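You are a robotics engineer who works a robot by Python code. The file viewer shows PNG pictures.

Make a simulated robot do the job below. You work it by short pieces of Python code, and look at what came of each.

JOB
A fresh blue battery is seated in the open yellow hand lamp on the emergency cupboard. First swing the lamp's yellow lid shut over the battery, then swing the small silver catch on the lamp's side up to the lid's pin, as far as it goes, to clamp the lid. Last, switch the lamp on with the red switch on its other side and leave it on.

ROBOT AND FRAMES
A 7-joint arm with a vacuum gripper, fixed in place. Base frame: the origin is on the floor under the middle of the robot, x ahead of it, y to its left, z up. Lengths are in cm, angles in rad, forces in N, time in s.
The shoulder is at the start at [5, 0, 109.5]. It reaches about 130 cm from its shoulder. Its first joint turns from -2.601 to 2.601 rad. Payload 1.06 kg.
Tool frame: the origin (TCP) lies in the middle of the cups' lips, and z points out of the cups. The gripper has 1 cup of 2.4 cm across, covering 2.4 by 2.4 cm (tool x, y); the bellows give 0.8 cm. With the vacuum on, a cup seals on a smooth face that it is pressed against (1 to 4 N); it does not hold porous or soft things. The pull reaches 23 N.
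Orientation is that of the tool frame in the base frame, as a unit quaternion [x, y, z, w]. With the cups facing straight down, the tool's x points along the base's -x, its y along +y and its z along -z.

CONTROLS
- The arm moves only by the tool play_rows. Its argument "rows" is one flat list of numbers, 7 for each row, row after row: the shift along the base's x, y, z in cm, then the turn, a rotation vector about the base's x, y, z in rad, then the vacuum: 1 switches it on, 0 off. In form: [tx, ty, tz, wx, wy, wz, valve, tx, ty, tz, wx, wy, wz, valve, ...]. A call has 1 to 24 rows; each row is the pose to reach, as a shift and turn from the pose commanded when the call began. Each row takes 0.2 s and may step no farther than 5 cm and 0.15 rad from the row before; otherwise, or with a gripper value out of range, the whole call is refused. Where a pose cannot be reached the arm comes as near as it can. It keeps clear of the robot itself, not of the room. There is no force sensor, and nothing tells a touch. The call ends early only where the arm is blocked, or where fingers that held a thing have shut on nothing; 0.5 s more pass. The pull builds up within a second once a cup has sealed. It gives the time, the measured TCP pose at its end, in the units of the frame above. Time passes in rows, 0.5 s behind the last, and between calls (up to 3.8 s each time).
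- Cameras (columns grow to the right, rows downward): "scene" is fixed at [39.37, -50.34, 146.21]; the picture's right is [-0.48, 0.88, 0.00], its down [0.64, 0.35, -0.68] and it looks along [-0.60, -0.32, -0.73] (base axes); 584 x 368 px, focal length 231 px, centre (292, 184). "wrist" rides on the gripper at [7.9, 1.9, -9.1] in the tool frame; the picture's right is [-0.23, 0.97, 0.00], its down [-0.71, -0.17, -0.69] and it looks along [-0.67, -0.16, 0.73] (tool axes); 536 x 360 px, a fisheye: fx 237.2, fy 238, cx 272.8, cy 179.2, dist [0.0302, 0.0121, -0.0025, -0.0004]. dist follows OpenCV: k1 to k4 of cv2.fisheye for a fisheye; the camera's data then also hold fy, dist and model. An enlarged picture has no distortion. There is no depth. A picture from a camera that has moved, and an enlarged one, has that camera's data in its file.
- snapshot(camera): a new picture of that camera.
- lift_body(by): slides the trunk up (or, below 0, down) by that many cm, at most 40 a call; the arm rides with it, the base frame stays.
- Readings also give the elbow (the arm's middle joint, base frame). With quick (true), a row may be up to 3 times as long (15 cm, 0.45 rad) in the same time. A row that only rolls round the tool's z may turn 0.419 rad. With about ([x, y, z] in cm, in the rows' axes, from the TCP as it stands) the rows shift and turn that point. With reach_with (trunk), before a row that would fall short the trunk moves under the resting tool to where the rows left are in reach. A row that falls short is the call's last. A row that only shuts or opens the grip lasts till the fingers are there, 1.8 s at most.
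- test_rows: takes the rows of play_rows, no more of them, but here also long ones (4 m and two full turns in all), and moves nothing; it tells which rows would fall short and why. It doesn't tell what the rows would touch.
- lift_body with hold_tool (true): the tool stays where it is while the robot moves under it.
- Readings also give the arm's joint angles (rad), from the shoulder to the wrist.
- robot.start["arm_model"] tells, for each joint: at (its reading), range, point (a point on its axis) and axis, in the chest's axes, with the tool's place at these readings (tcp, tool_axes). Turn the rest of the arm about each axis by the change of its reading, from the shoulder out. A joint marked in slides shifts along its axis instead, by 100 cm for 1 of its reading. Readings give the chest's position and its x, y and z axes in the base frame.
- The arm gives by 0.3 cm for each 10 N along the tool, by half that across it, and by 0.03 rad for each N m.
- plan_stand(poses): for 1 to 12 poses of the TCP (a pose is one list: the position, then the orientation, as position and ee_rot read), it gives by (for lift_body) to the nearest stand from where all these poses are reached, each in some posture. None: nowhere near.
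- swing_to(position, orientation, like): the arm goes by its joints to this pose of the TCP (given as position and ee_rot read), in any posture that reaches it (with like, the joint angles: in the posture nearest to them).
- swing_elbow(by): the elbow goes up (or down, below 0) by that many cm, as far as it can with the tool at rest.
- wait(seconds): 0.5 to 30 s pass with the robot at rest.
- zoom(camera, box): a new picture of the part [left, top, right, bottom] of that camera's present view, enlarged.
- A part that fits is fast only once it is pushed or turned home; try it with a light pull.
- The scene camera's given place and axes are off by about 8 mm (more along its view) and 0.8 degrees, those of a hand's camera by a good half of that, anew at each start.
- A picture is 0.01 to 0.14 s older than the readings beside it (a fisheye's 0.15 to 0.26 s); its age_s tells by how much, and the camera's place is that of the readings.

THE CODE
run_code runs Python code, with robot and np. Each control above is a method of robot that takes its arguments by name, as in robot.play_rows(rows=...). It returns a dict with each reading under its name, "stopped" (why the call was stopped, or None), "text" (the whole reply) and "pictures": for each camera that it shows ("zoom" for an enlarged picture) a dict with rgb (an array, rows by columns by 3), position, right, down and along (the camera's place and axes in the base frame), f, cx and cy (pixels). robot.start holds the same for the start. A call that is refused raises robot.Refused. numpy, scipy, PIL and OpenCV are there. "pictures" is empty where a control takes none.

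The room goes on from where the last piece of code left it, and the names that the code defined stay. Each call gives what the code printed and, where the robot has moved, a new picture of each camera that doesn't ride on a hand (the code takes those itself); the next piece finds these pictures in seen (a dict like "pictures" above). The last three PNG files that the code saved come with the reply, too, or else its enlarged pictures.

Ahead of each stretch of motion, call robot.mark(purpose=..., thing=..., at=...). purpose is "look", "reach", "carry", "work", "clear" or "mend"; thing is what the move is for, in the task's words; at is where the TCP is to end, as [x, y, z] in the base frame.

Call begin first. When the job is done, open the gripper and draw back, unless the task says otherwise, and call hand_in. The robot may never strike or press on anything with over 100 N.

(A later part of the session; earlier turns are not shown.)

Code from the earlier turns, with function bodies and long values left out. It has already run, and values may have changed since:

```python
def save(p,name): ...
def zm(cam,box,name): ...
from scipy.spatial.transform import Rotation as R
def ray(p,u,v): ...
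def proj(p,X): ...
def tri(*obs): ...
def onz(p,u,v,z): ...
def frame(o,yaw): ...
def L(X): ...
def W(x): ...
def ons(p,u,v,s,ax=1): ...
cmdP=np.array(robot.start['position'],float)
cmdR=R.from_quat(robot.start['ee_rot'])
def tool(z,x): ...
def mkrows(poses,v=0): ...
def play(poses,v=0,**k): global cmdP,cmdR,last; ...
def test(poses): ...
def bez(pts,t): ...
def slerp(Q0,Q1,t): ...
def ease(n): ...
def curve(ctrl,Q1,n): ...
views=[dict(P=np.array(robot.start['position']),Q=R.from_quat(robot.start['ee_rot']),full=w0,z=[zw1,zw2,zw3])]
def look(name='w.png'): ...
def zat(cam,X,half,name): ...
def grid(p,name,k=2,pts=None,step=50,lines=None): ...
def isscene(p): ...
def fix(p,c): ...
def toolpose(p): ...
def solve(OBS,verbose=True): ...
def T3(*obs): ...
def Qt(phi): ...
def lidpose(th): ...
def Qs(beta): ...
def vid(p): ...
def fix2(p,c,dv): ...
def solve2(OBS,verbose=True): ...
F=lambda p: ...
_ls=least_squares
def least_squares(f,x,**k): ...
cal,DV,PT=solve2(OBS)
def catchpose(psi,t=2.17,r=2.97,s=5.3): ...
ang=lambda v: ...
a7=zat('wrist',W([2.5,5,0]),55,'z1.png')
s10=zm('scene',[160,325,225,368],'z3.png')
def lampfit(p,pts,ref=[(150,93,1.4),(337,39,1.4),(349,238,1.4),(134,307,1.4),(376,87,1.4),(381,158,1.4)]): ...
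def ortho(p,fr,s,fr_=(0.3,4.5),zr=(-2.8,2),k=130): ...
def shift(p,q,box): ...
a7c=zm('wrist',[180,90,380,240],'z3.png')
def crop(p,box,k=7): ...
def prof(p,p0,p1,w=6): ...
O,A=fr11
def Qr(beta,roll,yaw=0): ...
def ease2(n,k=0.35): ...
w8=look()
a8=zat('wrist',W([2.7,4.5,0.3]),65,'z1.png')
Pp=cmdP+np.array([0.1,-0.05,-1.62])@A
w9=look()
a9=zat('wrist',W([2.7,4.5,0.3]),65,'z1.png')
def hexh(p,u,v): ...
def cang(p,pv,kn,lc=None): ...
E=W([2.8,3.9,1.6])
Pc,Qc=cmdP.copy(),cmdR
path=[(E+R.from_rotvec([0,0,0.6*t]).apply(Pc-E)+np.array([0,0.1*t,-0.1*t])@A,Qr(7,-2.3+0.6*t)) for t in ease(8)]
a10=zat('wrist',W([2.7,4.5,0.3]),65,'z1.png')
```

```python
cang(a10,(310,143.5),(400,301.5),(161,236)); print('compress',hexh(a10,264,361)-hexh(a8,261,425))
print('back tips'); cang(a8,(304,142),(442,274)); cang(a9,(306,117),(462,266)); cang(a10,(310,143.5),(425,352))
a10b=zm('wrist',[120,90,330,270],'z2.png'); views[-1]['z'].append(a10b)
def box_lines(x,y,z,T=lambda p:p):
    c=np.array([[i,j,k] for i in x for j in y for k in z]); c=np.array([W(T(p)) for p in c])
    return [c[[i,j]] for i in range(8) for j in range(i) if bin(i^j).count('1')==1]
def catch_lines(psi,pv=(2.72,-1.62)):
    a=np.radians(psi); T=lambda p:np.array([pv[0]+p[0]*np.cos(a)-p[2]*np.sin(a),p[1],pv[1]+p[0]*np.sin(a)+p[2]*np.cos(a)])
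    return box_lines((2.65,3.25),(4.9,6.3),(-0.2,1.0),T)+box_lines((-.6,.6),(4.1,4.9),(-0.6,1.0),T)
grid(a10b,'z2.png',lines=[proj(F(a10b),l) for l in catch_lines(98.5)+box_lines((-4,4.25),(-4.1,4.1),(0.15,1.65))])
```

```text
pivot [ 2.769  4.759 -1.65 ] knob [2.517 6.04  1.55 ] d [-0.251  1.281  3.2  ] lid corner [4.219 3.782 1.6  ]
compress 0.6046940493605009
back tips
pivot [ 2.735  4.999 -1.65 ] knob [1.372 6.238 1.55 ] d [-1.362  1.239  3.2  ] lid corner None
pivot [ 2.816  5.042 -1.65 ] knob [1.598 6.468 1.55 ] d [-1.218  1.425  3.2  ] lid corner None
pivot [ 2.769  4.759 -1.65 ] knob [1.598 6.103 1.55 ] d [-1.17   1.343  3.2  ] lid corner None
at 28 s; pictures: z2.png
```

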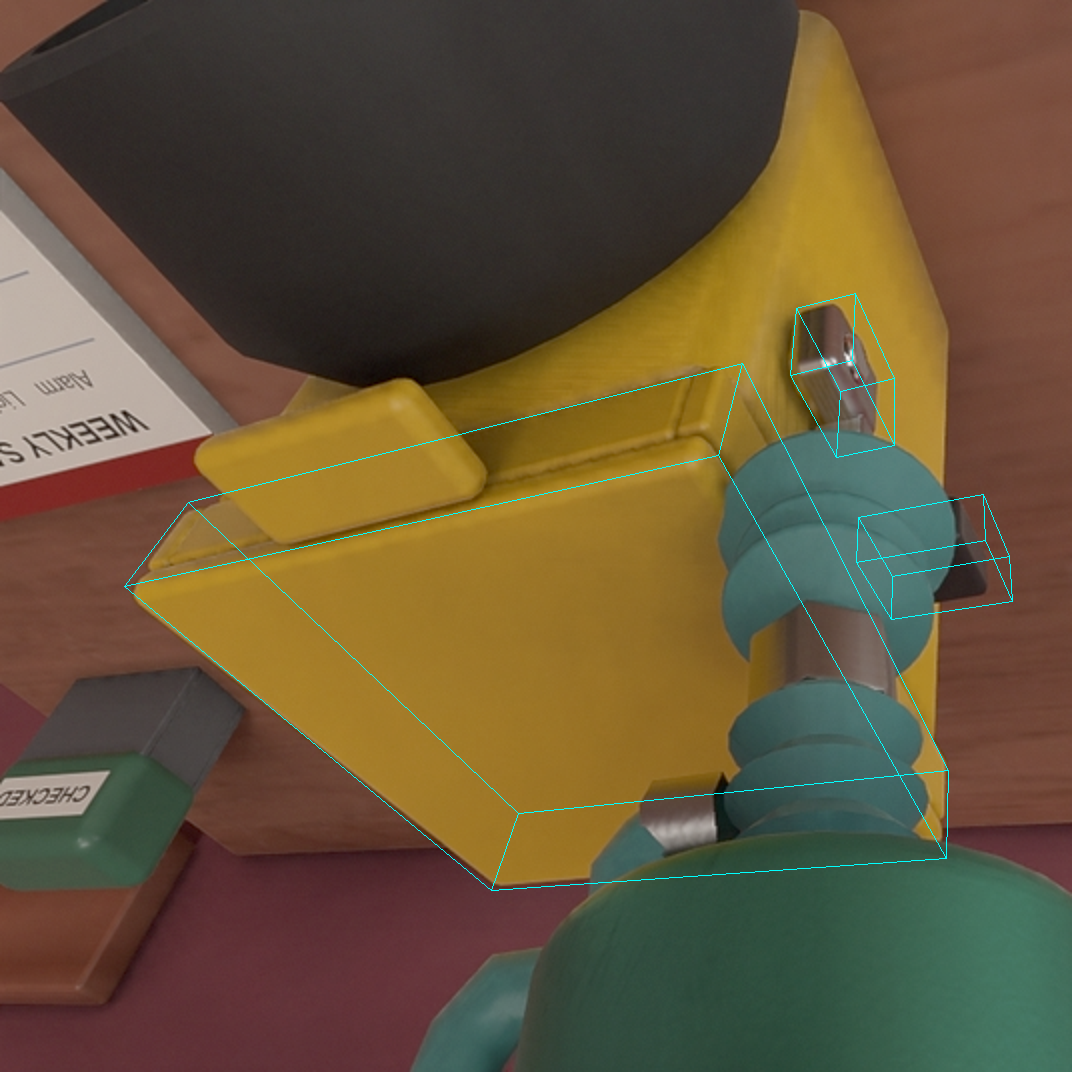

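```python
def cupfit(p,pts,hexuv):
    T,M=toolpose(p); q=fix(p,cal); comp=hexh(p,*hexuv)-hexh(a8,261,425)
    def res(x):
        Rm=R.from_rotvec([x[0],x[1],0]).as_matrix(); c=np.array([0,0,-comp-x[2]])+Rm@[0,0,x[2]-0.03]; r=[]
        for u,v in pts:
            o,d=ray(q,u/2,v/2); o=Rm.T@(M.T@(o-T)-c); d=Rm.T@M.T@d; y=o-d*o[2]/d[2]; r.append((np.hypot(*y[:2])-1.253)/0.01)
        return r+[(x[2]-1.8)/0.5]
    s=_ls(res,[0,0,1.8]); x=s.x; Rm=R.from_rotvec([x[0],x[1],0]).as_matrix(); c=np.array([0,0,-comp-x[2]])+Rm@[0,0,x[2]]
    print(x,'comp',round(comp,2),'rms',np.sqrt(np.mean(s.fun**2)).round(2),'lip centre',L(T+M@c),'axis',A@M@Rm[:,2],'TCP',L(T),'toolz',A@M[:,2])
cupfit(a8,[(341,700),(360,635),(430,572),(550,545),(660,573),(725,635),(748,700),(735,757),(352,755)],(261,425))
cupfit(a9,[(342,575),(360,512),(440,440),(555,414),(675,445),(770,580),(755,640),(355,635)],(260,369))
cupfit(a10,[(369,612),(400,497),(470,440),(580,417),(690,447),(765,510),(795,595),(778,672),(380,660)],(264,361))
cupfit(a7,[(0,327),(100,240),(230,215),(350,243),(425,315),(447,400),(440,450),(0,535)],(120,281))
```

```text
[-0.001 -0.001  1.772] comp 0.0 rms 0.75 lip centre [2.704 4.552 2.476] axis [ 0.003 -0.124 -0.992] TCP [2.706 4.551 2.476] toolz [ 0.004 -0.124 -0.992]
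[-0.024 -0.044  1.651] comp 0.43 rms 0.37 lip centre [2.817 4.668 1.377] axis [-0.047 -0.139 -0.989] TCP [2.898 4.632 0.944] toolz [ 0.002 -0.127 -0.992]
[-0.035 -0.224  1.698] comp 0.6 rms 0.8 lip centre [2.764 4.767 1.509] axis [-0.226 -0.117 -0.967] TCP [3.143 4.675 0.867] toolz [-0.002 -0.126 -0.992]
[ 0.159 -0.046  2.176] comp 0.01 rms 0.78 lip centre [-0.141  4.886  1.203] axis [-0.07  -0.973 -0.218] TCP [0.208 4.86  1.294] toolz [ 0.09  -0.98  -0.175]
at 28 s; pictures: none, as the robot has not moved
```

```python
VW=[a7,a8,a9,a10]
PK={ # 2x picture coordinates; (on catch?, picks)
'rivet':(0,[(778,598),(610,281),(613,231),(621,285)]),
'lidlow':(0,[(1002,224),(340,398),(321,380),(372,304)]),
'lidhi':(0,[(1001,92),(322,490),(298,489),(345,410)]),
'seam':(0,[None,(296,520),(273,522),(292,428)]),
'baseBR':(0,[None,(992,178),(1023,65),(780,235)]),
'tf':(1,[(746,448),(753,481),(773,468),(800,603)]),
'tb':(1,[(517,538),(885,550),(924,533),(851,707)]),
'bf':(1,[(776,508),(746,421),(765,399),(799,538)]),
'bb':(1,[(545,588),(874,490),(910,464),(849,648)]),
'jo':(1,[(686,556),(654,370),(662,326),(625,392)]),
'ji':(1,[None,(601,417),(609,375),(545,411)]),
'hl':(1,[(825,498),(548,314),(546,272),(566,296)]),
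}
def localfit(VW,PK):
    ns=list(PK); nv=len(VW); FV=[F(p) for p in VW]
    X0=[T3(*[(p,k[0]/2,k[1]/2) for p,k in zip(VW,PK[n][1]) if k])[0] for n in ns]
    def res(x):
        r=[]; X=x[7*nv:].reshape(-1,3)
        for i,p in enumerate(FV):
            d=x[7*i:7*i+7]; r+=[d[:3]/0.15,d[3:6]/0.01,[d[6]/(1 if i>1 else 0.005)]]
            for j,n in enumerate(ns):
                k=PK[n][1][i]
                if not k: continue
                Y=X[j]
                if PK[n][0]:
                    v=Y-X[0]; c,s_=np.cos(d[6]),np.sin(d[6]); Y=X[0]+[c*v[0]+s_*v[2],v[1],-s_*v[0]+c*v[2]]
                Y=R.from_rotvec(d[3:6]).apply(Y-[2.7,4.5,0])+[2.7,4.5,0]+d[:3]
                r.append((proj(p,W(Y))[0]-np.array(k)/2)/(3 if n=='baseBR' else 1))
        return np.concatenate(r)
    s=_ls(res,np.concatenate([np.zeros(7*nv)]+X0),x_scale='jac'); sd=np.sqrt(np.diag(np.linalg.inv(s.jac.T@s.jac)))
    print('rms',np.sqrt(np.mean(s.fun**2)))
    for i in range(nv): print(s.x[7*i:7*i+6],'advance deg',np.degrees(s.x[7*i+6]).round(2),np.degrees(sd[7*i+6]).round(2))
    X=dict(zip(ns,s.x[7*nv:].reshape(-1,3))); print(X); print('knob slope',ang(X['bf']-X['bb']),ang(X['tf']-X['tb']))
localfit(VW,PK)
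```

```text
rms 0.7163845971558179
[ 0.026 -0.006  0.044 -0.005 -0.002  0.001] advance deg -0.17 0.27
[-0.057 -0.008 -0.11   0.02   0.005  0.026] advance deg 0.17 0.27
[ 0.009  0.081 -0.083 -0.009  0.003 -0.01 ] advance deg 1.17 0.55
[ 0.021 -0.067  0.149 -0.006 -0.005 -0.016] advance deg 3.24 0.75
{'rivet': array([ 2.695,  4.822, -1.87 ]), 'lidlow': array([4.279, 3.952, 0.018]), 'lidhi': array([4.257, 3.933, 0.996]), 'seam': array([4.255, 3.604, 1.015]), 'baseBR': array([ -3.432,   4.018, -11.071]), 'tf': array([2.334, 6.098, 1.448]), 'tb': array([1.218, 6.102, 1.237]), 'bf': array([2.432, 6.133, 0.981]), 'bb': array([1.297, 6.111, 0.753]), 'jo': array([ 2.182,  4.739, -1.289]), 'ji': array([ 2.199,  4.126, -1.303]), 'hl': array([ 3.074,  4.61 , -1.291])}
knob slope 11.346401776839897 10.72244650559014
at 28 s; pictures: none, as the robot has not moved
```

```python
path=curve([W([3.0,4.9,2.5]),W([2.2,5.35,2.7]),W([2.15,5.35,1.65])],Qr(2,-1.7),5)
robot.mark(purpose='reach',thing="the small silver catch",at=[float(x) for x in path[-1][0]])
play(path)
w11=look(); a11=zat('wrist',W([2.7,4.5,0.3]),65,'z1.png'); grid(a11,'z1.png')
```

```text
t 29.0 pos [39.66, -67.72, 97.96] L [2.218 5.122 1.76 ] err [ 0.068 -0.228  0.11 ] rot err [-0.     0.     0.002] q [1.087, 1.672, 0.147, 0.136, -0.035, -1.658, -0.271]
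at 29 s; pictures: scene, w.png, z1.png
```

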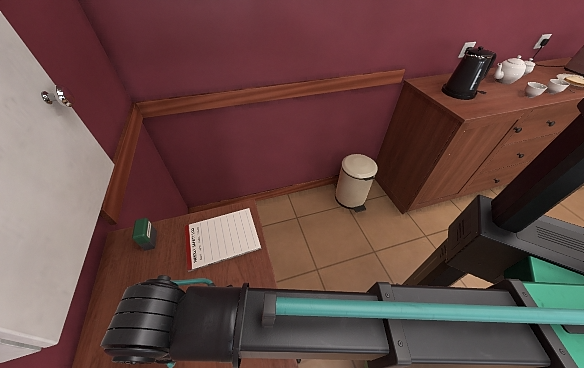

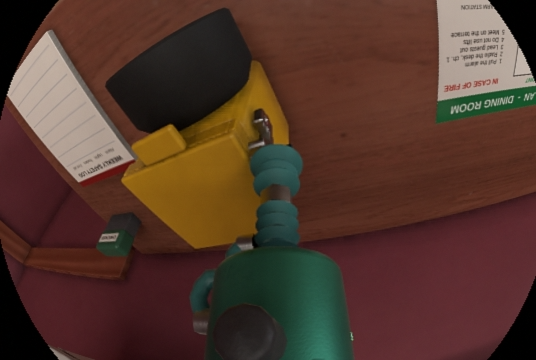

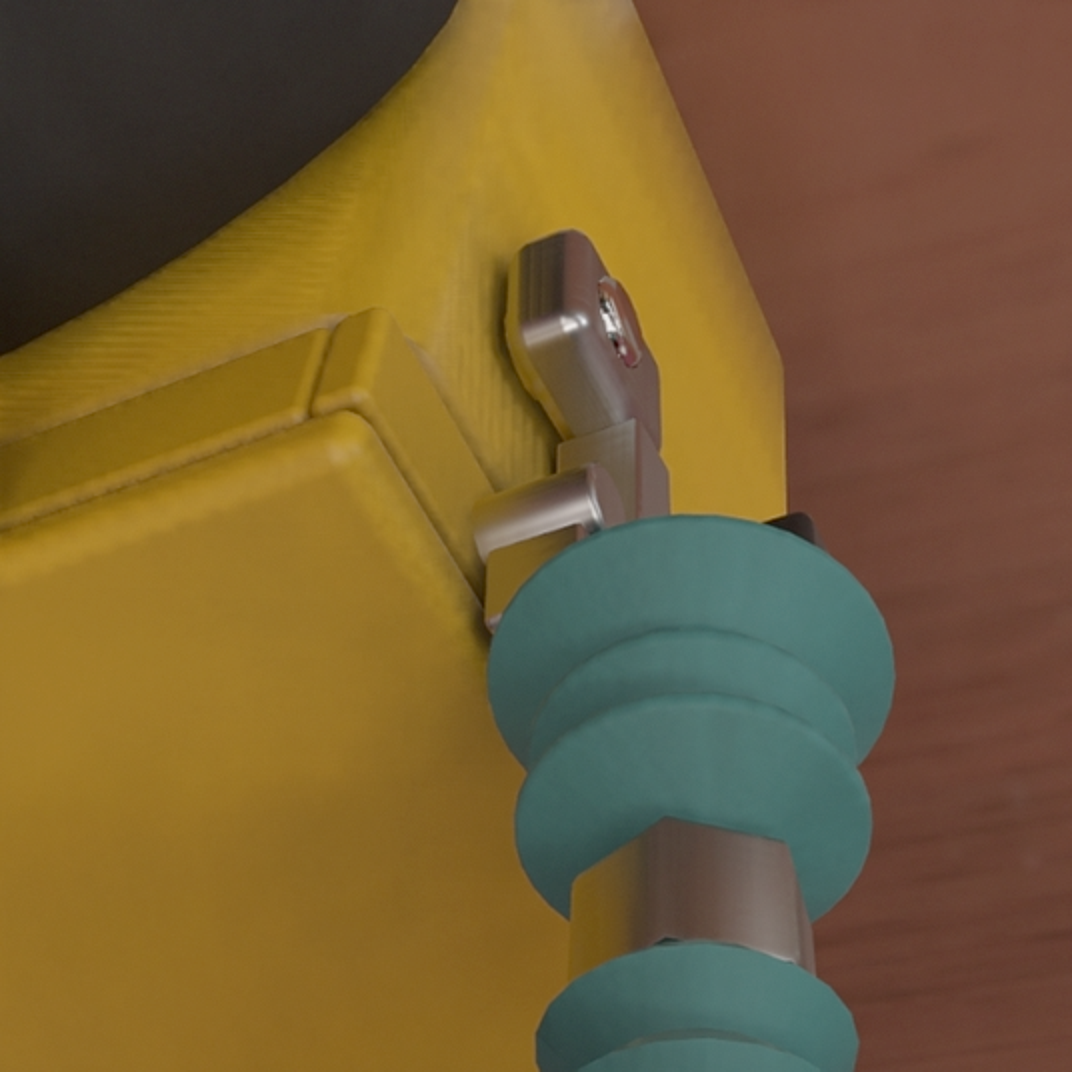

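```python
VW2=VW+[a11]
add=dict(rivet=(624,319),lidlow=(380,307),lidhi=(358,392),seam=(309,415),baseBR=(783,360),bf=(808,513),jo=(635,419),ji=(558,444),hl=(570,324))
PK2={n:(c,k+[add.get(n)]) for n,(c,k) in PK.items()}
PK2['hooklow']=(1,[(782,286),(562,513),None,None,(581,524)])
PK2['pin']=(0,[(764,357),(596,482),None,None,(606,497)])
def conv(full,z,u,v):
    o,d=ray(full,u,v); return tuple(2*proj(z,o+10*d)[0])
PK2['lidFL']=(0,[conv(a7c,a7,341,-2),None,None,conv(a10b,a10,66,296),conv(w11,a11,122,181)])
PK2['lidBL']=(0,[conv(a7c,a7,76,78),None,None,conv(a10b,a10,247,443),conv(w11,a11,195,248)])
PK2['lidBRlow']=(0,[conv(a7c,a7,84,326),conv(w8,a8,349.5,186),conv(w9,a9,358.5,203.5),None,None])
localfit(VW2,PK2); print(L(toolpose(w11)[0]))
```

```text
rms 0.7966940443595905
[ 0.035  0.033  0.102 -0.007  0.003  0.01 ] advance deg -0.23 0.26
[-0.048 -0.015 -0.115  0.023 -0.     0.034] advance deg 0.23 0.26
[ 0.036  0.096 -0.058 -0.007  0.006 -0.014] advance deg 0.87 0.49
[ 0.025 -0.074  0.135 -0.005 -0.004 -0.013] advance deg 2.94 0.6
[-0.048 -0.038 -0.065 -0.003 -0.004 -0.017] advance deg 0.44 0.5
{'rivet': array([ 2.687,  4.834, -1.852]), 'lidlow': array([ 4.254,  3.933, -0.001]), 'lidhi': array([4.231, 3.917, 0.973]), 'seam': array([4.228, 3.59 , 1.   ]), 'baseBR': array([ -3.245,   4.136, -10.755]), 'tf': array([2.329, 6.1  , 1.44 ]), 'tb': array([1.22 , 6.113, 1.239]), 'bf': array([2.428, 6.134, 0.972]), 'bb': array([1.299, 6.123, 0.758]), 'jo': array([ 2.174,  4.747, -1.281]), 'ji': array([ 2.181,  4.124, -1.303]), 'hl': array([ 3.062,  4.612, -1.29 ]), 'hooklow': array([2.838, 4.76 , 0.915]), 'pin': array([2.689, 4.844, 0.493]), 'lidFL': array([ 4.009, -4.448,  1.206]), 'lidBL': array([-4.036, -4.224,  1.34 ]), 'lidBRlow': array([-4.204,  3.751, -0.364])}
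knob slope 10.729759427093056 10.289496228901857
[2.043 5.192 1.704]
at 29 s; pictures: none, as the robot has not moved
```

```python
Q=Qr(2,-1.7)
pts=[(2.15,5.35,1.3),(2.17,5.33,0.85),(2.22,5.3,0.5),(2.32,5.3,0.33),(2.5,5.3,0.3),(2.7,5.3,0.3),(2.85,5.3,0.3),(2.92,5.3,0.3),(2.94,5.3,0.3)]
path=[(W(p),Q) for p in pts]
robot.mark(purpose='work',thing="the small silver catch",at=[float(x) for x in path[-1][0]])
play(path)
w12=look(); a12=zat('wrist',W([2.7,4.5,0.3]),65,'z1.png'); grid(a12,'z1.png')
```

```text
t 30.9 pos [39.41, -67.24, 96.67] L [2.717 5.331 0.47 ] err [-0.223  0.031  0.17 ] rot err [-0.001  0.003  0.004] q [1.089, 1.656, 0.143, 0.131, -0.037, -1.641, -0.272]
at 31 s; pictures: scene, w.png, z1.png
```

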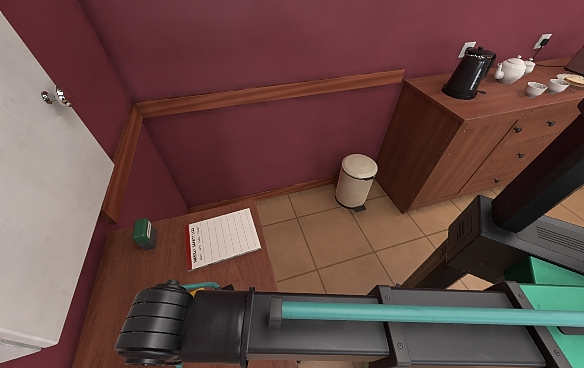

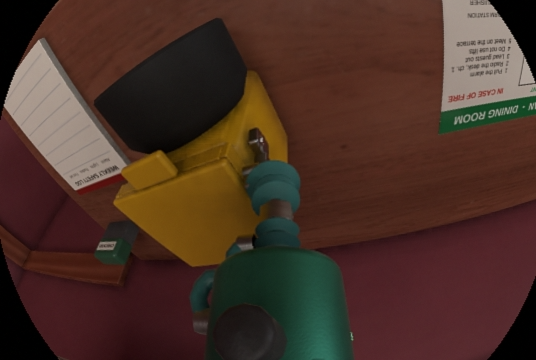

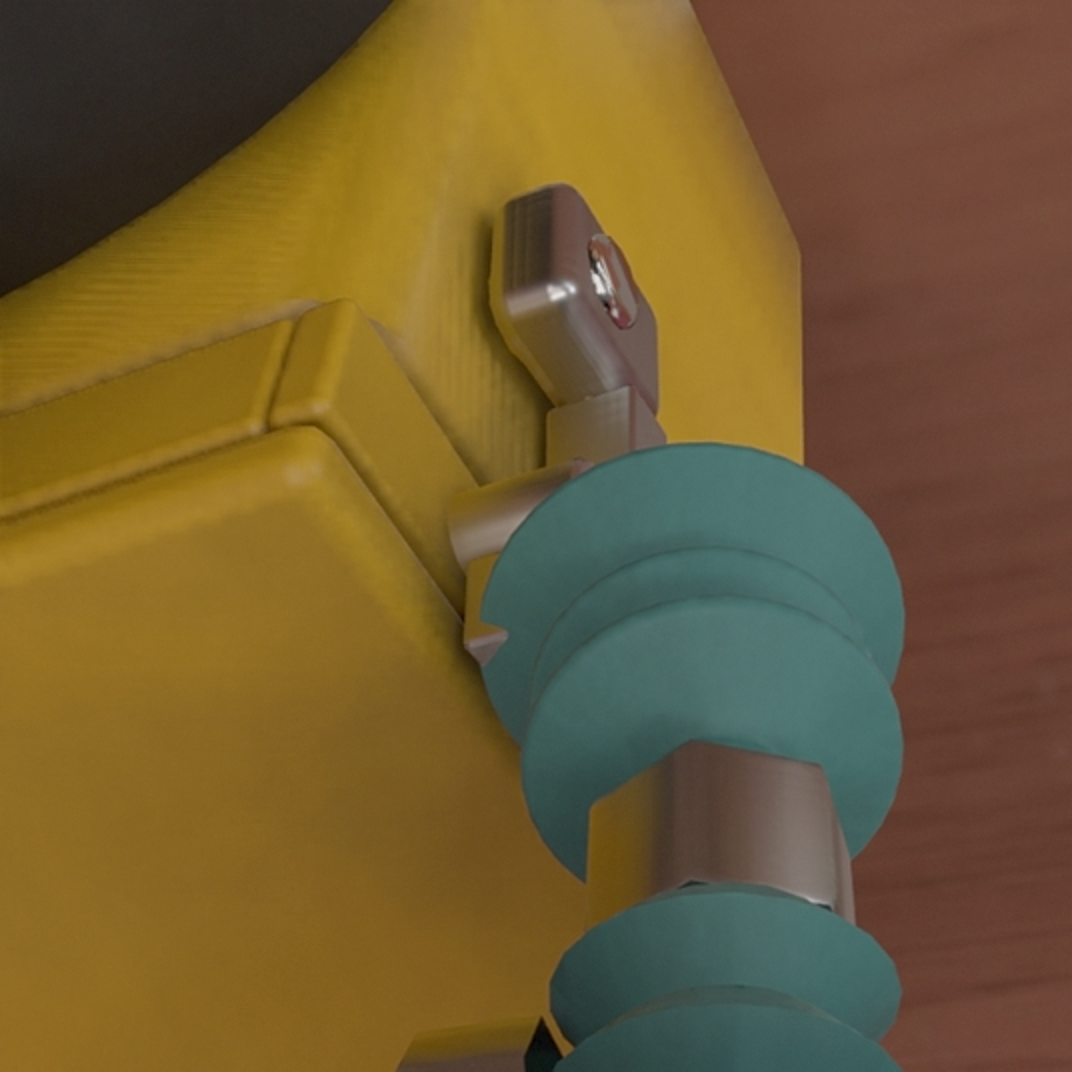

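```python
cupfit(a12,[(481,610),(510,530),(590,467),(695,442),(800,463),(875,530),(905,620),(895,675),(490,705),(520,745)],(346,370))
VW3=VW2+[a12]
add=dict(rivet=(617,279),lidlow=(348,299),lidhi=(321,407),seam=(268,430),baseBR=(800,250),jo=(630,386),ji=(546,411),hl=(558,290),lidFL=conv(w12,a12,114,203),lidBL=conv(w12,a12,192,266))
PK3={n:(c,k+[add.get(n)]) for n,(c,k) in PK2.items()}
PK3['hti']=(1,[(729,127),None,None,None,(489,622),(467,640)])
PK3['hli']=(1,[None,None,None,None,(486,555),(466,565)])
localfit(VW3,PK3)
a12b=zm('wrist',[215,135,285,205],'z2.png'); grid(a12b,'z2.png')
```

```text
[ 0.153 -0.244  1.699] comp 0.78 rms 1.17 lip centre [2.199 5.171 1.32 ] axis [-0.221 -0.216 -0.951] TCP [2.571 5.441 0.456] toolz [-0.001 -0.039 -0.999]
rms 0.7737145753862437
[ 0.041  0.033  0.071 -0.008  0.004  0.014] advance deg -0.17 0.25
[-0.068 -0.005 -0.139  0.023  0.001  0.038] advance deg 0.17 0.25
[ 0.015  0.101 -0.084 -0.006  0.008 -0.011] advance deg 0.7 0.49
[ 0.005 -0.046  0.126 -0.005 -0.003 -0.008] advance deg 2.77 0.58
[-0.06  -0.007 -0.067 -0.001 -0.004 -0.012] advance deg 0.27 0.47
[ 0.065 -0.074  0.093 -0.004 -0.006 -0.021] advance deg 0.5 0.57
{'rivet': array([ 2.692,  4.799, -1.871]), 'lidlow': array([ 4.26 ,  3.887, -0.013]), 'lidhi': array([4.236, 3.876, 0.967]), 'seam': array([4.232, 3.55 , 1.001]), 'baseBR': array([ -3.215,   4.143, -10.75 ]), 'tf': array([2.332, 6.062, 1.416]), 'tb': array([1.216, 6.081, 1.214]), 'bf': array([2.434, 6.098, 0.946]), 'bb': array([1.297, 6.091, 0.732]), 'jo': array([ 2.176,  4.711, -1.307]), 'ji': array([ 2.176,  4.078, -1.329]), 'hl': array([ 3.068,  4.571, -1.318]), 'hooklow': array([2.84 , 4.718, 0.894]), 'pin': array([2.692, 4.808, 0.479]), 'lidFL': array([ 3.974, -4.499,  1.211]), 'lidBL': array([-4.094, -4.247,  1.333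]), 'lidBRlow': array([-4.24 ,  3.734, -0.394]), 'hti': array([2.752, 4.107, 1.496]), 'hli': array([2.881, 4.09 , 0.984])}
knob slope 10.664968946460396 10.252682633078091
at 31 s; pictures: z2.png
```

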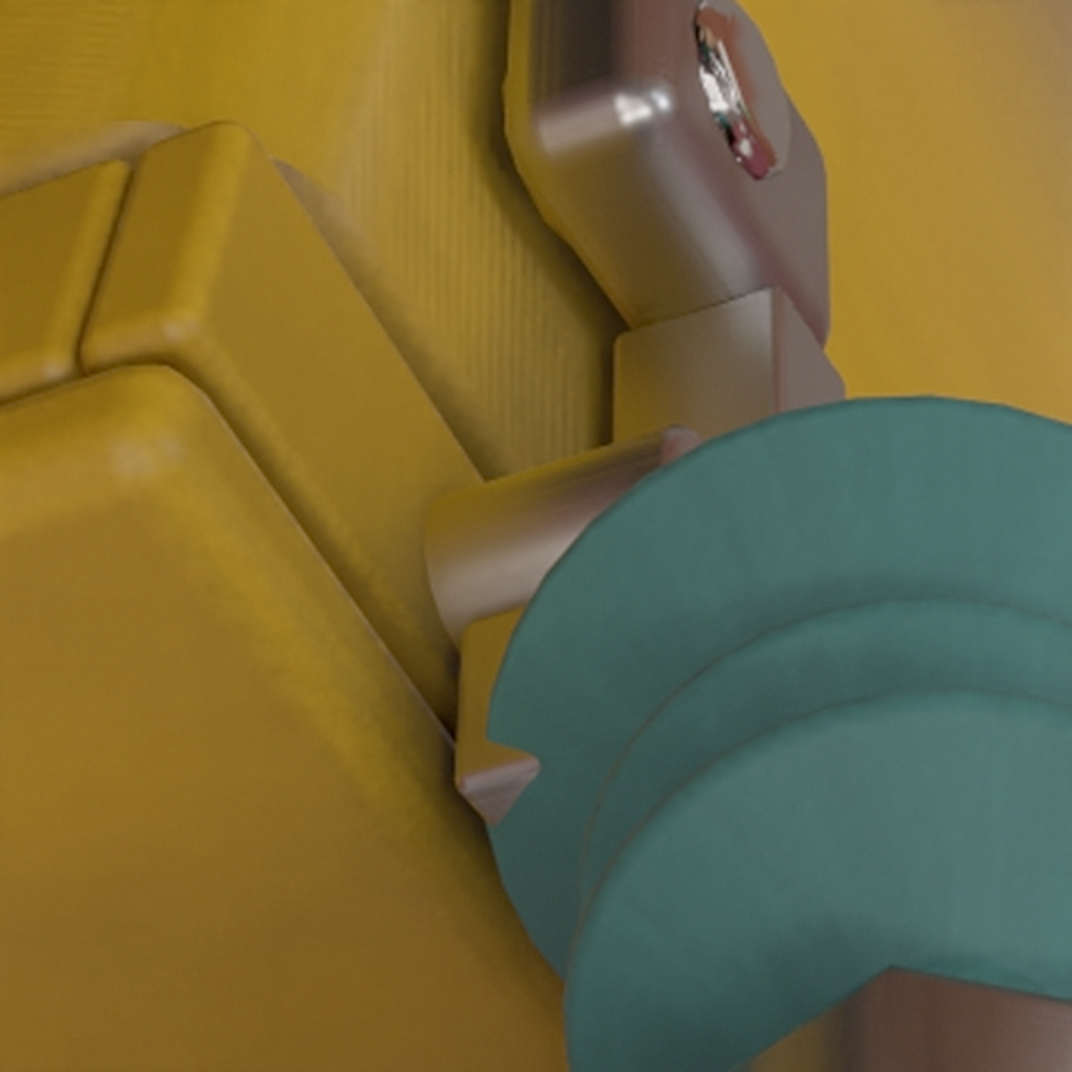

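```python
ctrl=[cmdP,W([2.6,5.3,2.8]),W([2.1,4.6,2.7]),W([2.1,4.55,1.9])]
path=[(bez(ctrl,t),Qr(2+3*t,-1.7-0.35*max(0,(t-0.2)/0.8))) for t in (0.1,0.33,0.65,0.9,0.99,1.0)]
robot.mark(purpose='reach',thing="the small silver catch",at=[float(x) for x in path[-1][0]])
play(path)
w13=look(); a13=zat('wrist',W([2.7,4.5,0.3]),65,'z1.png'); grid(a13,'z1.png')
```

```text
t 32.6 pos [39.39, -68.11, 97.99] L [2.177 4.65  1.79 ] err [ 0.077  0.1   -0.11 ] rot err [-0.003  0.001 -0.   ] q [1.082, 1.674, 0.147, 0.134, -0.086, -1.637, 0.086]
at 33 s; pictures: scene, w.png, z1.png
```

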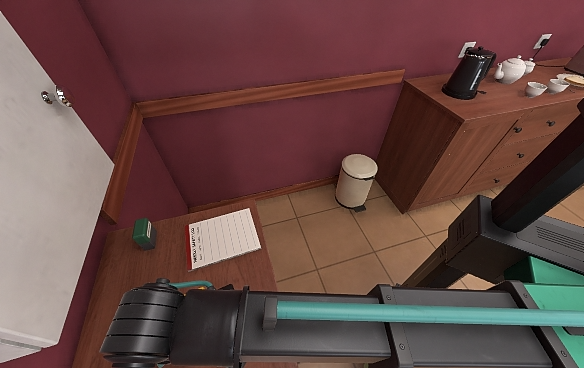

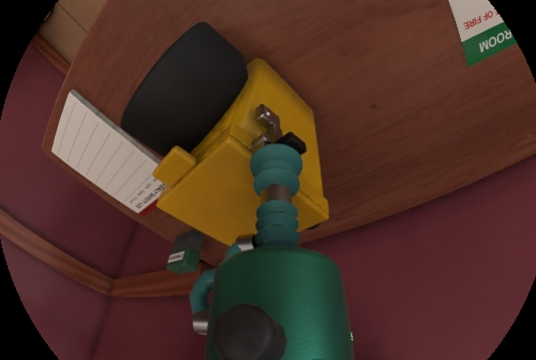

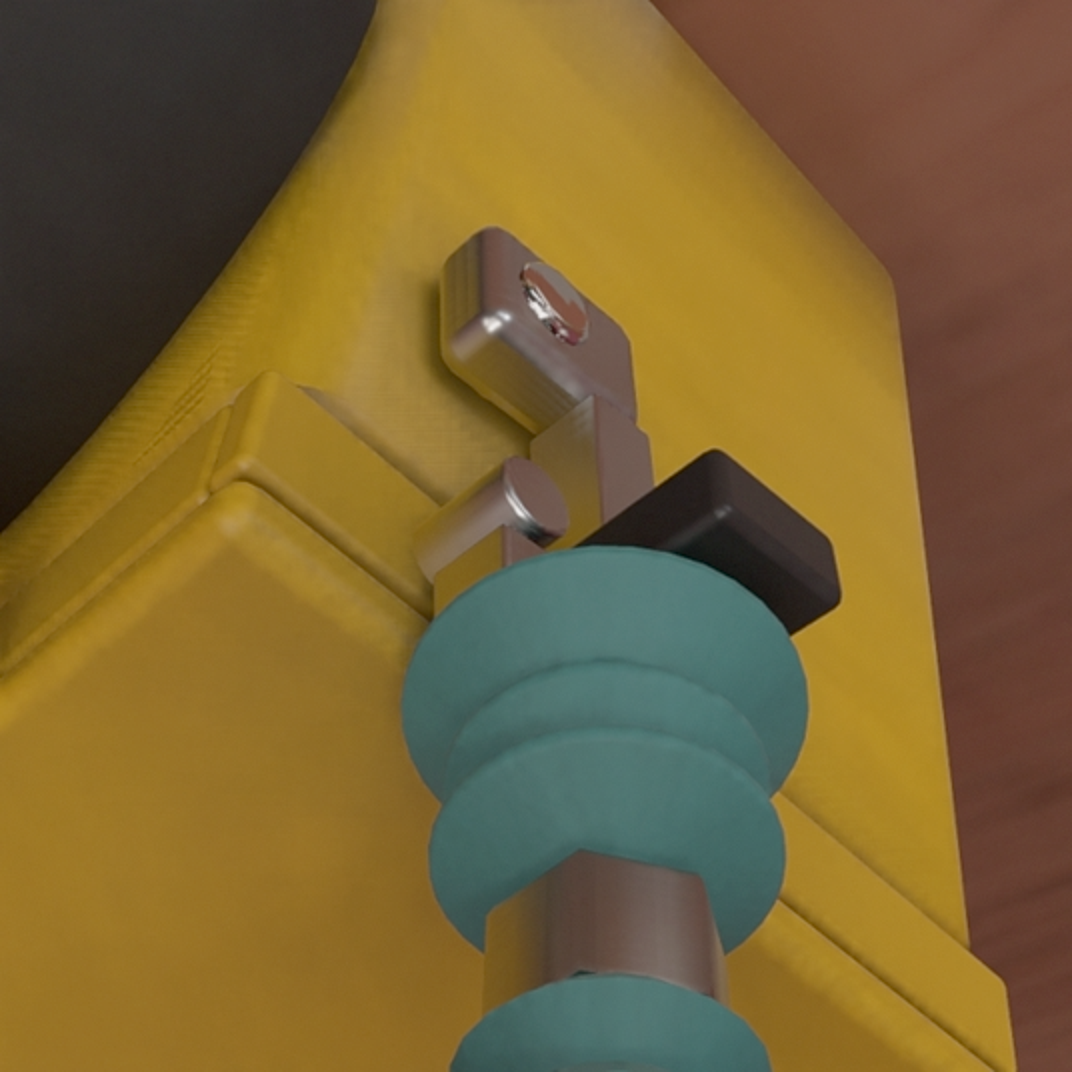

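```python
VW4=VW3+[a13]
add=dict(rivet=(558,298),lidlow=(274,370),lidhi=(241,462),seam=(208,492),baseBR=(893,277),tf=(721,512),tb=(841,601),bf=(716,449),bb=(833,541),jo=(594,394),ji=(531,442),hl=(495,321),hooklow=(504,525),pin=(537,498),lidFL=conv(w13,a13,157,205),lidBL=conv(w13,a13,230,249),lidBRlow=(1004,979))
add.pop('lidBL')
PK4={n:(c,k+[add.get(n)]) for n,(c,k) in PK3.items()}
localfit(VW4,PK4); print(L(toolpose(w13)[0]))
a13b=zm('wrist',[245,120,285,160],'z2.png'); grid(a13b,'z2.png')
```

```text
rms 0.8517657173649867
[ 0.005  0.088  0.077 -0.005  0.008  0.015] advance deg -0.12 0.25
[-0.106  0.026 -0.166  0.024 -0.002  0.048] advance deg 0.12 0.25
[-0.025  0.128 -0.115 -0.004  0.004 -0.   ] advance deg 0.63 0.48
[-0.026 -0.002  0.113 -0.004 -0.001 -0.009] advance deg 2.08 0.56
[-0.09   0.039 -0.084 -0.001 -0.002 -0.014] advance deg -0.11 0.46
[ 0.035 -0.029  0.075 -0.004 -0.003 -0.022] advance deg 0.07 0.56
[ 0.2   -0.252  0.102 -0.005 -0.004 -0.017] advance deg 0.35 0.39
{'rivet': array([ 2.729,  4.754, -1.852]), 'lidlow': array([4.286, 3.844, 0.006]), 'lidhi': array([4.266, 3.829, 0.983]), 'seam': array([4.269, 3.515, 1.03 ]), 'baseBR': array([ -3.448,   3.988, -11.182]), 'tf': array([2.363, 6.004, 1.395]), 'tb': array([1.245, 6.034, 1.199]), 'bf': array([2.467, 6.044, 0.932]), 'bb': array([1.33 , 6.048, 0.719]), 'jo': array([ 2.209,  4.666, -1.296]), 'ji': array([ 2.184,  4.012, -1.355]), 'hl': array([ 3.102,  4.526, -1.306]), 'hooklow': array([2.867, 4.666, 0.893]), 'pin': array([2.719, 4.763, 0.5  ]), 'lidFL': array([ 4.006, -4.578,  1.209]), 'lidBL': array([-4.094, -4.343,  1.304]), 'lidBRlow': array([-4.092,  3.868, -0.227]), 'hti': array([2.78 , 4.047, 1.482]), 'hli': array([2.92 , 4.039, 0.986])}
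knob slope 10.622938402256773 9.966680469226343
[2.042 4.404 1.816]
at 33 s; pictures: z2.png
```

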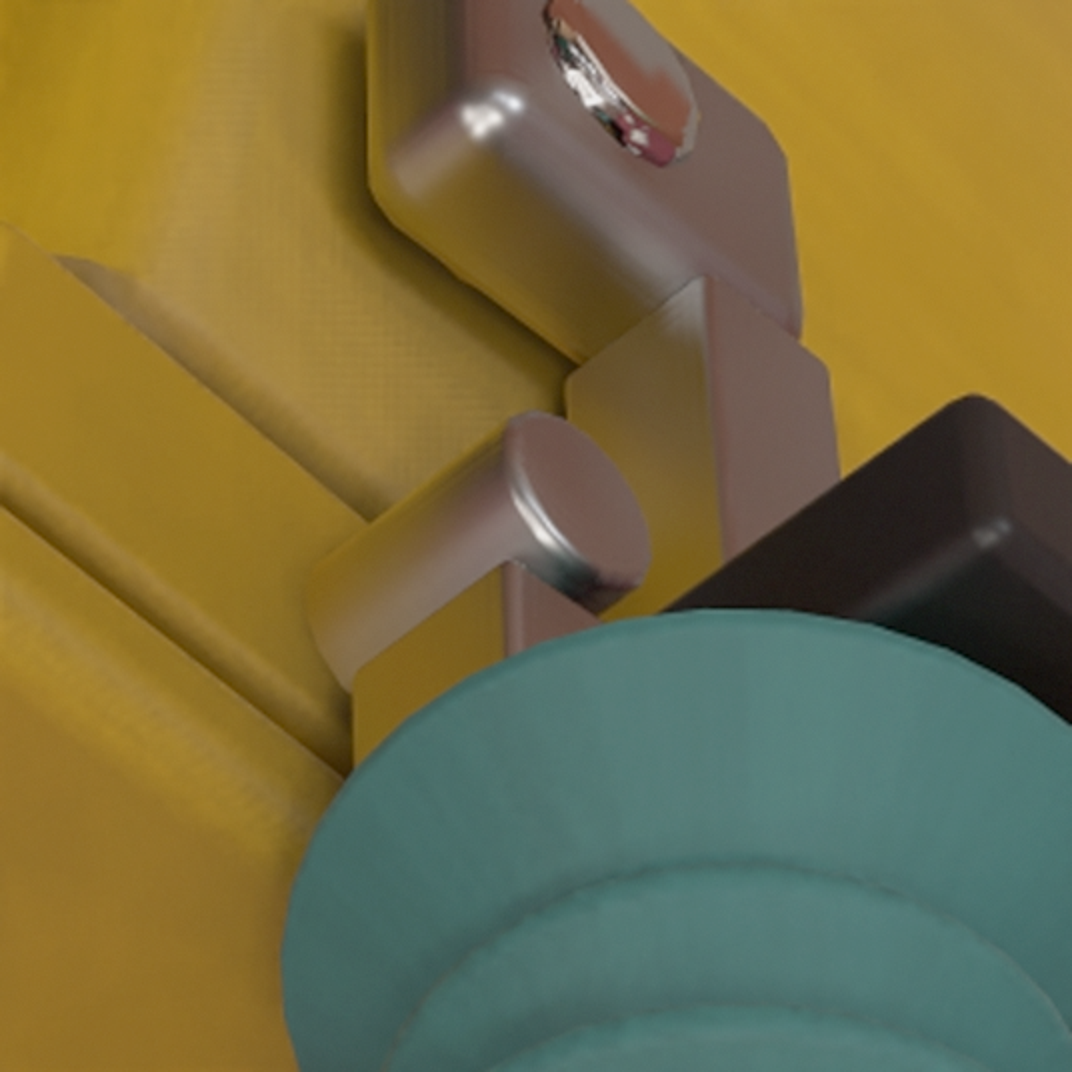

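```python
pts=[(2.2,4.42,1.55,0),(2.24,4.35,0.95,0),(2.24,4.31,0.4,0),(2.25,4.3,0.17,0.02),(2.3,4.3,0.15,0.09),(2.36,4.3,0.15,0.19),(2.42,4.29,0.15,0.29),(2.47,4.28,0.15,0.37),(2.5,4.28,0.15,0.41),(2.5,4.28,0.15,0.42)]
path=[(W(p[:3]),Qr(5,-2.05+p[3])) for p in pts]
robot.mark(purpose='work',thing="the small silver catch",at=[float(x) for x in path[-1][0]])
play(path)
w14=look(); a14=zat('wrist',W([2.7,4.5,0.3]),65,'z1.png'); grid(a14,'z1.png')
```

```text
t 35.0 pos [38.98, -68.24, 96.9] L [2.409 4.288 0.7  ] err [-0.091  0.008  0.55 ] rot err [-0.    -0.003 -0.004] q [1.089, 1.658, 0.145, 0.134, -0.079, -1.621, -0.339]
at 35 s; pictures: scene, w.png, z1.png
```

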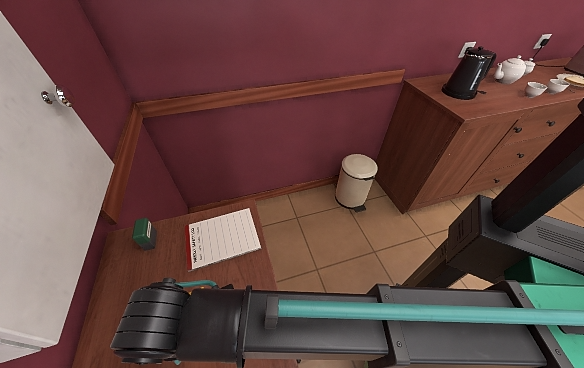

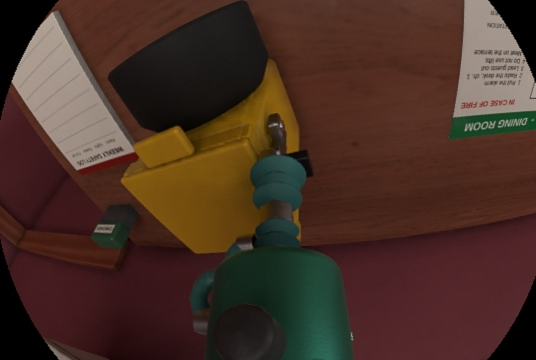

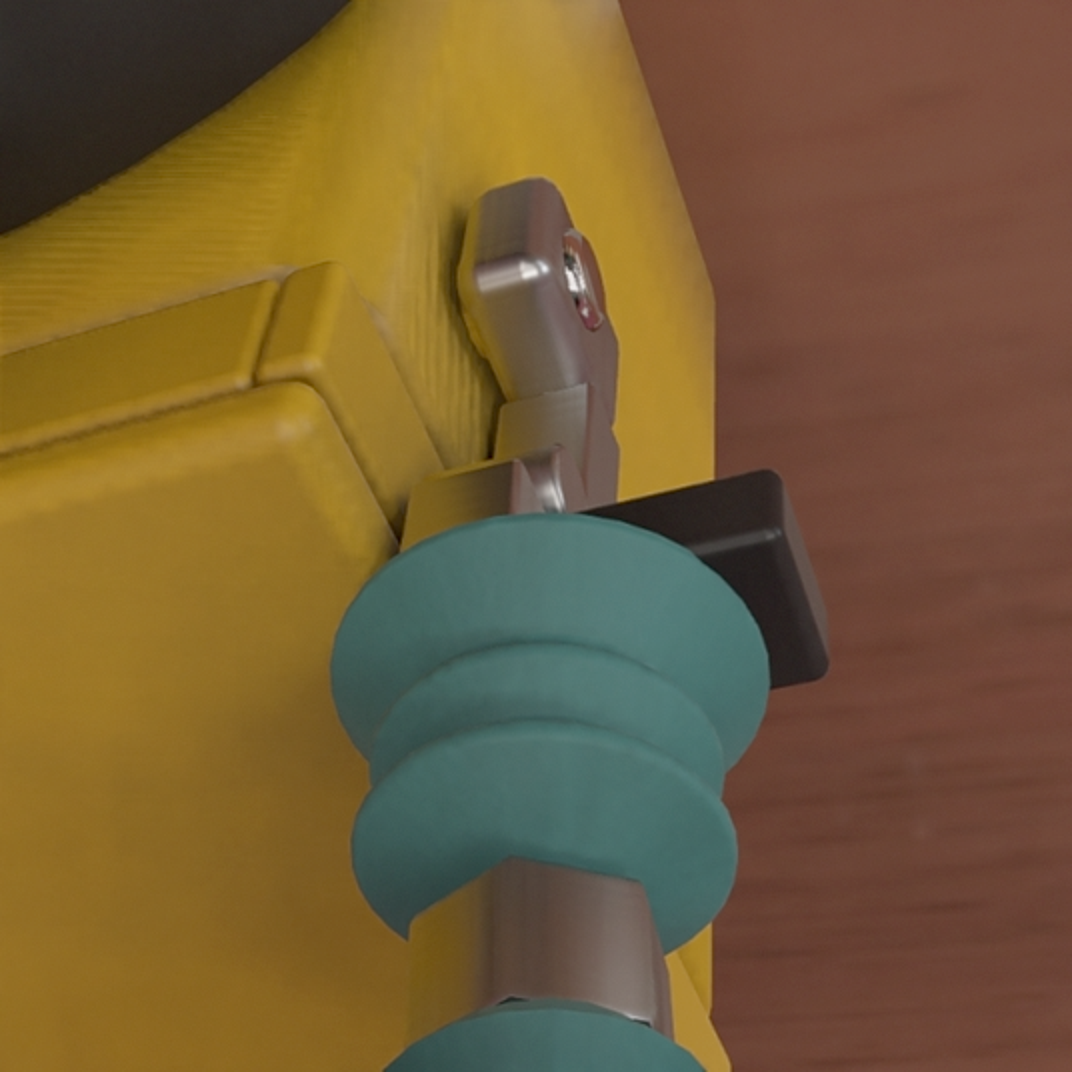

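```python
VW5=VW4+[a14]
add=dict(rivet=(589,278),lidlow=(336,261),lidhi=(311,364),seam=(253,387),baseBR=(714,295),tf=(770,535),tb=(827,675),bf=(776,471),bb=(826,612),jo=(586,383),ji=(501,405),hooklow=(516,458),lidFL=conv(w14,a14,121,181),lidBL=conv(w14,a14,191,252),lidBRlow=(711,1017))
PK5={n:(c,k+[add.get(n)]) for n,(c,k) in PK4.items()}
localfit(VW5,PK5)
cupfit(a14,[(331,675),(360,590),(440,533),(550,513),(660,537),(740,600),(770,680),(755,735),(345,730)],(257,428))
a14b=zm('wrist',[255,110,315,170],'z2.png'); grid(a14b,'z2.png')
```

```text
rms 1.3467625841848354
[ 0.05   0.112  0.116 -0.     0.003  0.028] advance deg 0.06 0.25
[-0.083  0.061 -0.109  0.025  0.003  0.053] advance deg -0.06 0.25
[ 0.006  0.168 -0.047 -0.003  0.01   0.004] advance deg 0.49 0.48
[-0.068  0.015  0.088 -0.003 -0.002 -0.013] advance deg 1.21 0.53
[-0.123  0.058 -0.143 -0.    -0.003 -0.016] advance deg -1.14 0.45
[ 0.011 -0.004  0.059 -0.004 -0.005 -0.026] advance deg -0.94 0.56
[ 0.21  -0.236  0.116 -0.003  0.003 -0.016] advance deg -0.23 0.38
[-0.016 -0.175 -0.077 -0.012 -0.008 -0.021] advance deg 7.62 0.41
{'rivet': array([ 2.698,  4.713, -1.916]), 'lidlow': array([ 4.249,  3.761, -0.099]), 'lidhi': array([4.226, 3.748, 0.889]), 'seam': array([4.204, 3.399, 0.897]), 'baseBR': array([ -3.213,   4.091, -10.814]), 'tf': array([2.331, 5.947, 1.299]), 'tb': array([1.212, 5.998, 1.125]), 'bf': array([2.441, 5.994, 0.841]), 'bb': array([1.303, 6.017, 0.647]), 'jo': array([ 2.165,  4.604, -1.391]), 'ji': array([ 2.145,  3.954, -1.435]), 'hl': array([ 3.065,  4.457, -1.413]), 'hooklow': array([2.832, 4.574, 0.763]), 'pin': array([2.68 , 4.714, 0.43 ]), 'lidFL': array([ 3.908, -4.926,  1.032]), 'lidBL': array([-4.445, -4.847,  1.089]), 'lidBRlow': array([-4.248,  3.78 , -0.464]), 'hti': array([2.742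, 3.942, 1.354]), 'hli': array([2.907, 3.955, 0.886])}
knob slope 9.695973477038384 8.846864489896497
[-0.04   0.003  1.703] comp 0.83 rms 0.76 lip centre [2.231 4.361 1.54 ] axis [-0.005 -0.047 -0.999] TCP [2.226 4.221 0.722] toolz [-0.005 -0.087 -0.996]
at 35 s; pictures: z2.png
```

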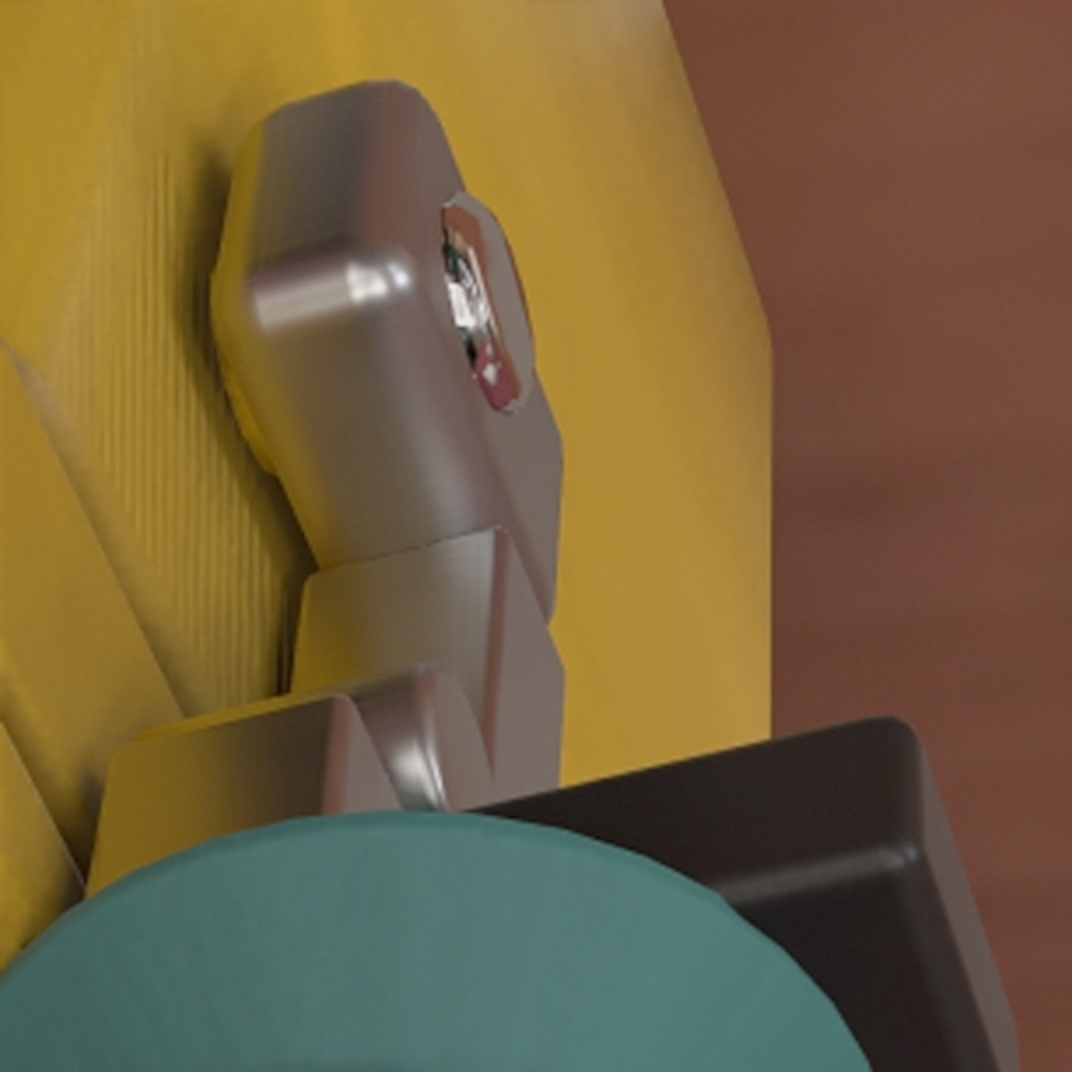

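```python
pts=[(2.54,4.28,0.15,0.48),(2.6,4.28,0.15,0.56),(2.62,4.28,0.15,0.6),(2.62,4.28,0.15,0.605)]
path=[(W(p[:3]),Qr(5,-2.05+p[3])) for p in pts]
robot.mark(purpose='work',thing="the small silver catch",at=[float(x) for x in path[-1][0]])
play(path)
w15=look(); a15=zat('wrist',W([2.7,4.5,0.3]),65,'z1.png'); grid(a15,'z1.png')
a15b=zm('wrist',[110,90,330,270],'z2.png'); views[-1]['z'].append(a15b)
```

```text
t 36.1 pos [38.79, -68.14, 96.99] L [2.619 4.243 0.79 ] err [-0.001 -0.037  0.64 ] rot err [-0.004 -0.006 -0.   ] q [1.091, 1.658, 0.143, 0.133, -0.079, -1.618, -0.527]
at 36 s; pictures: scene, w.png, z1.png, z2.png
```

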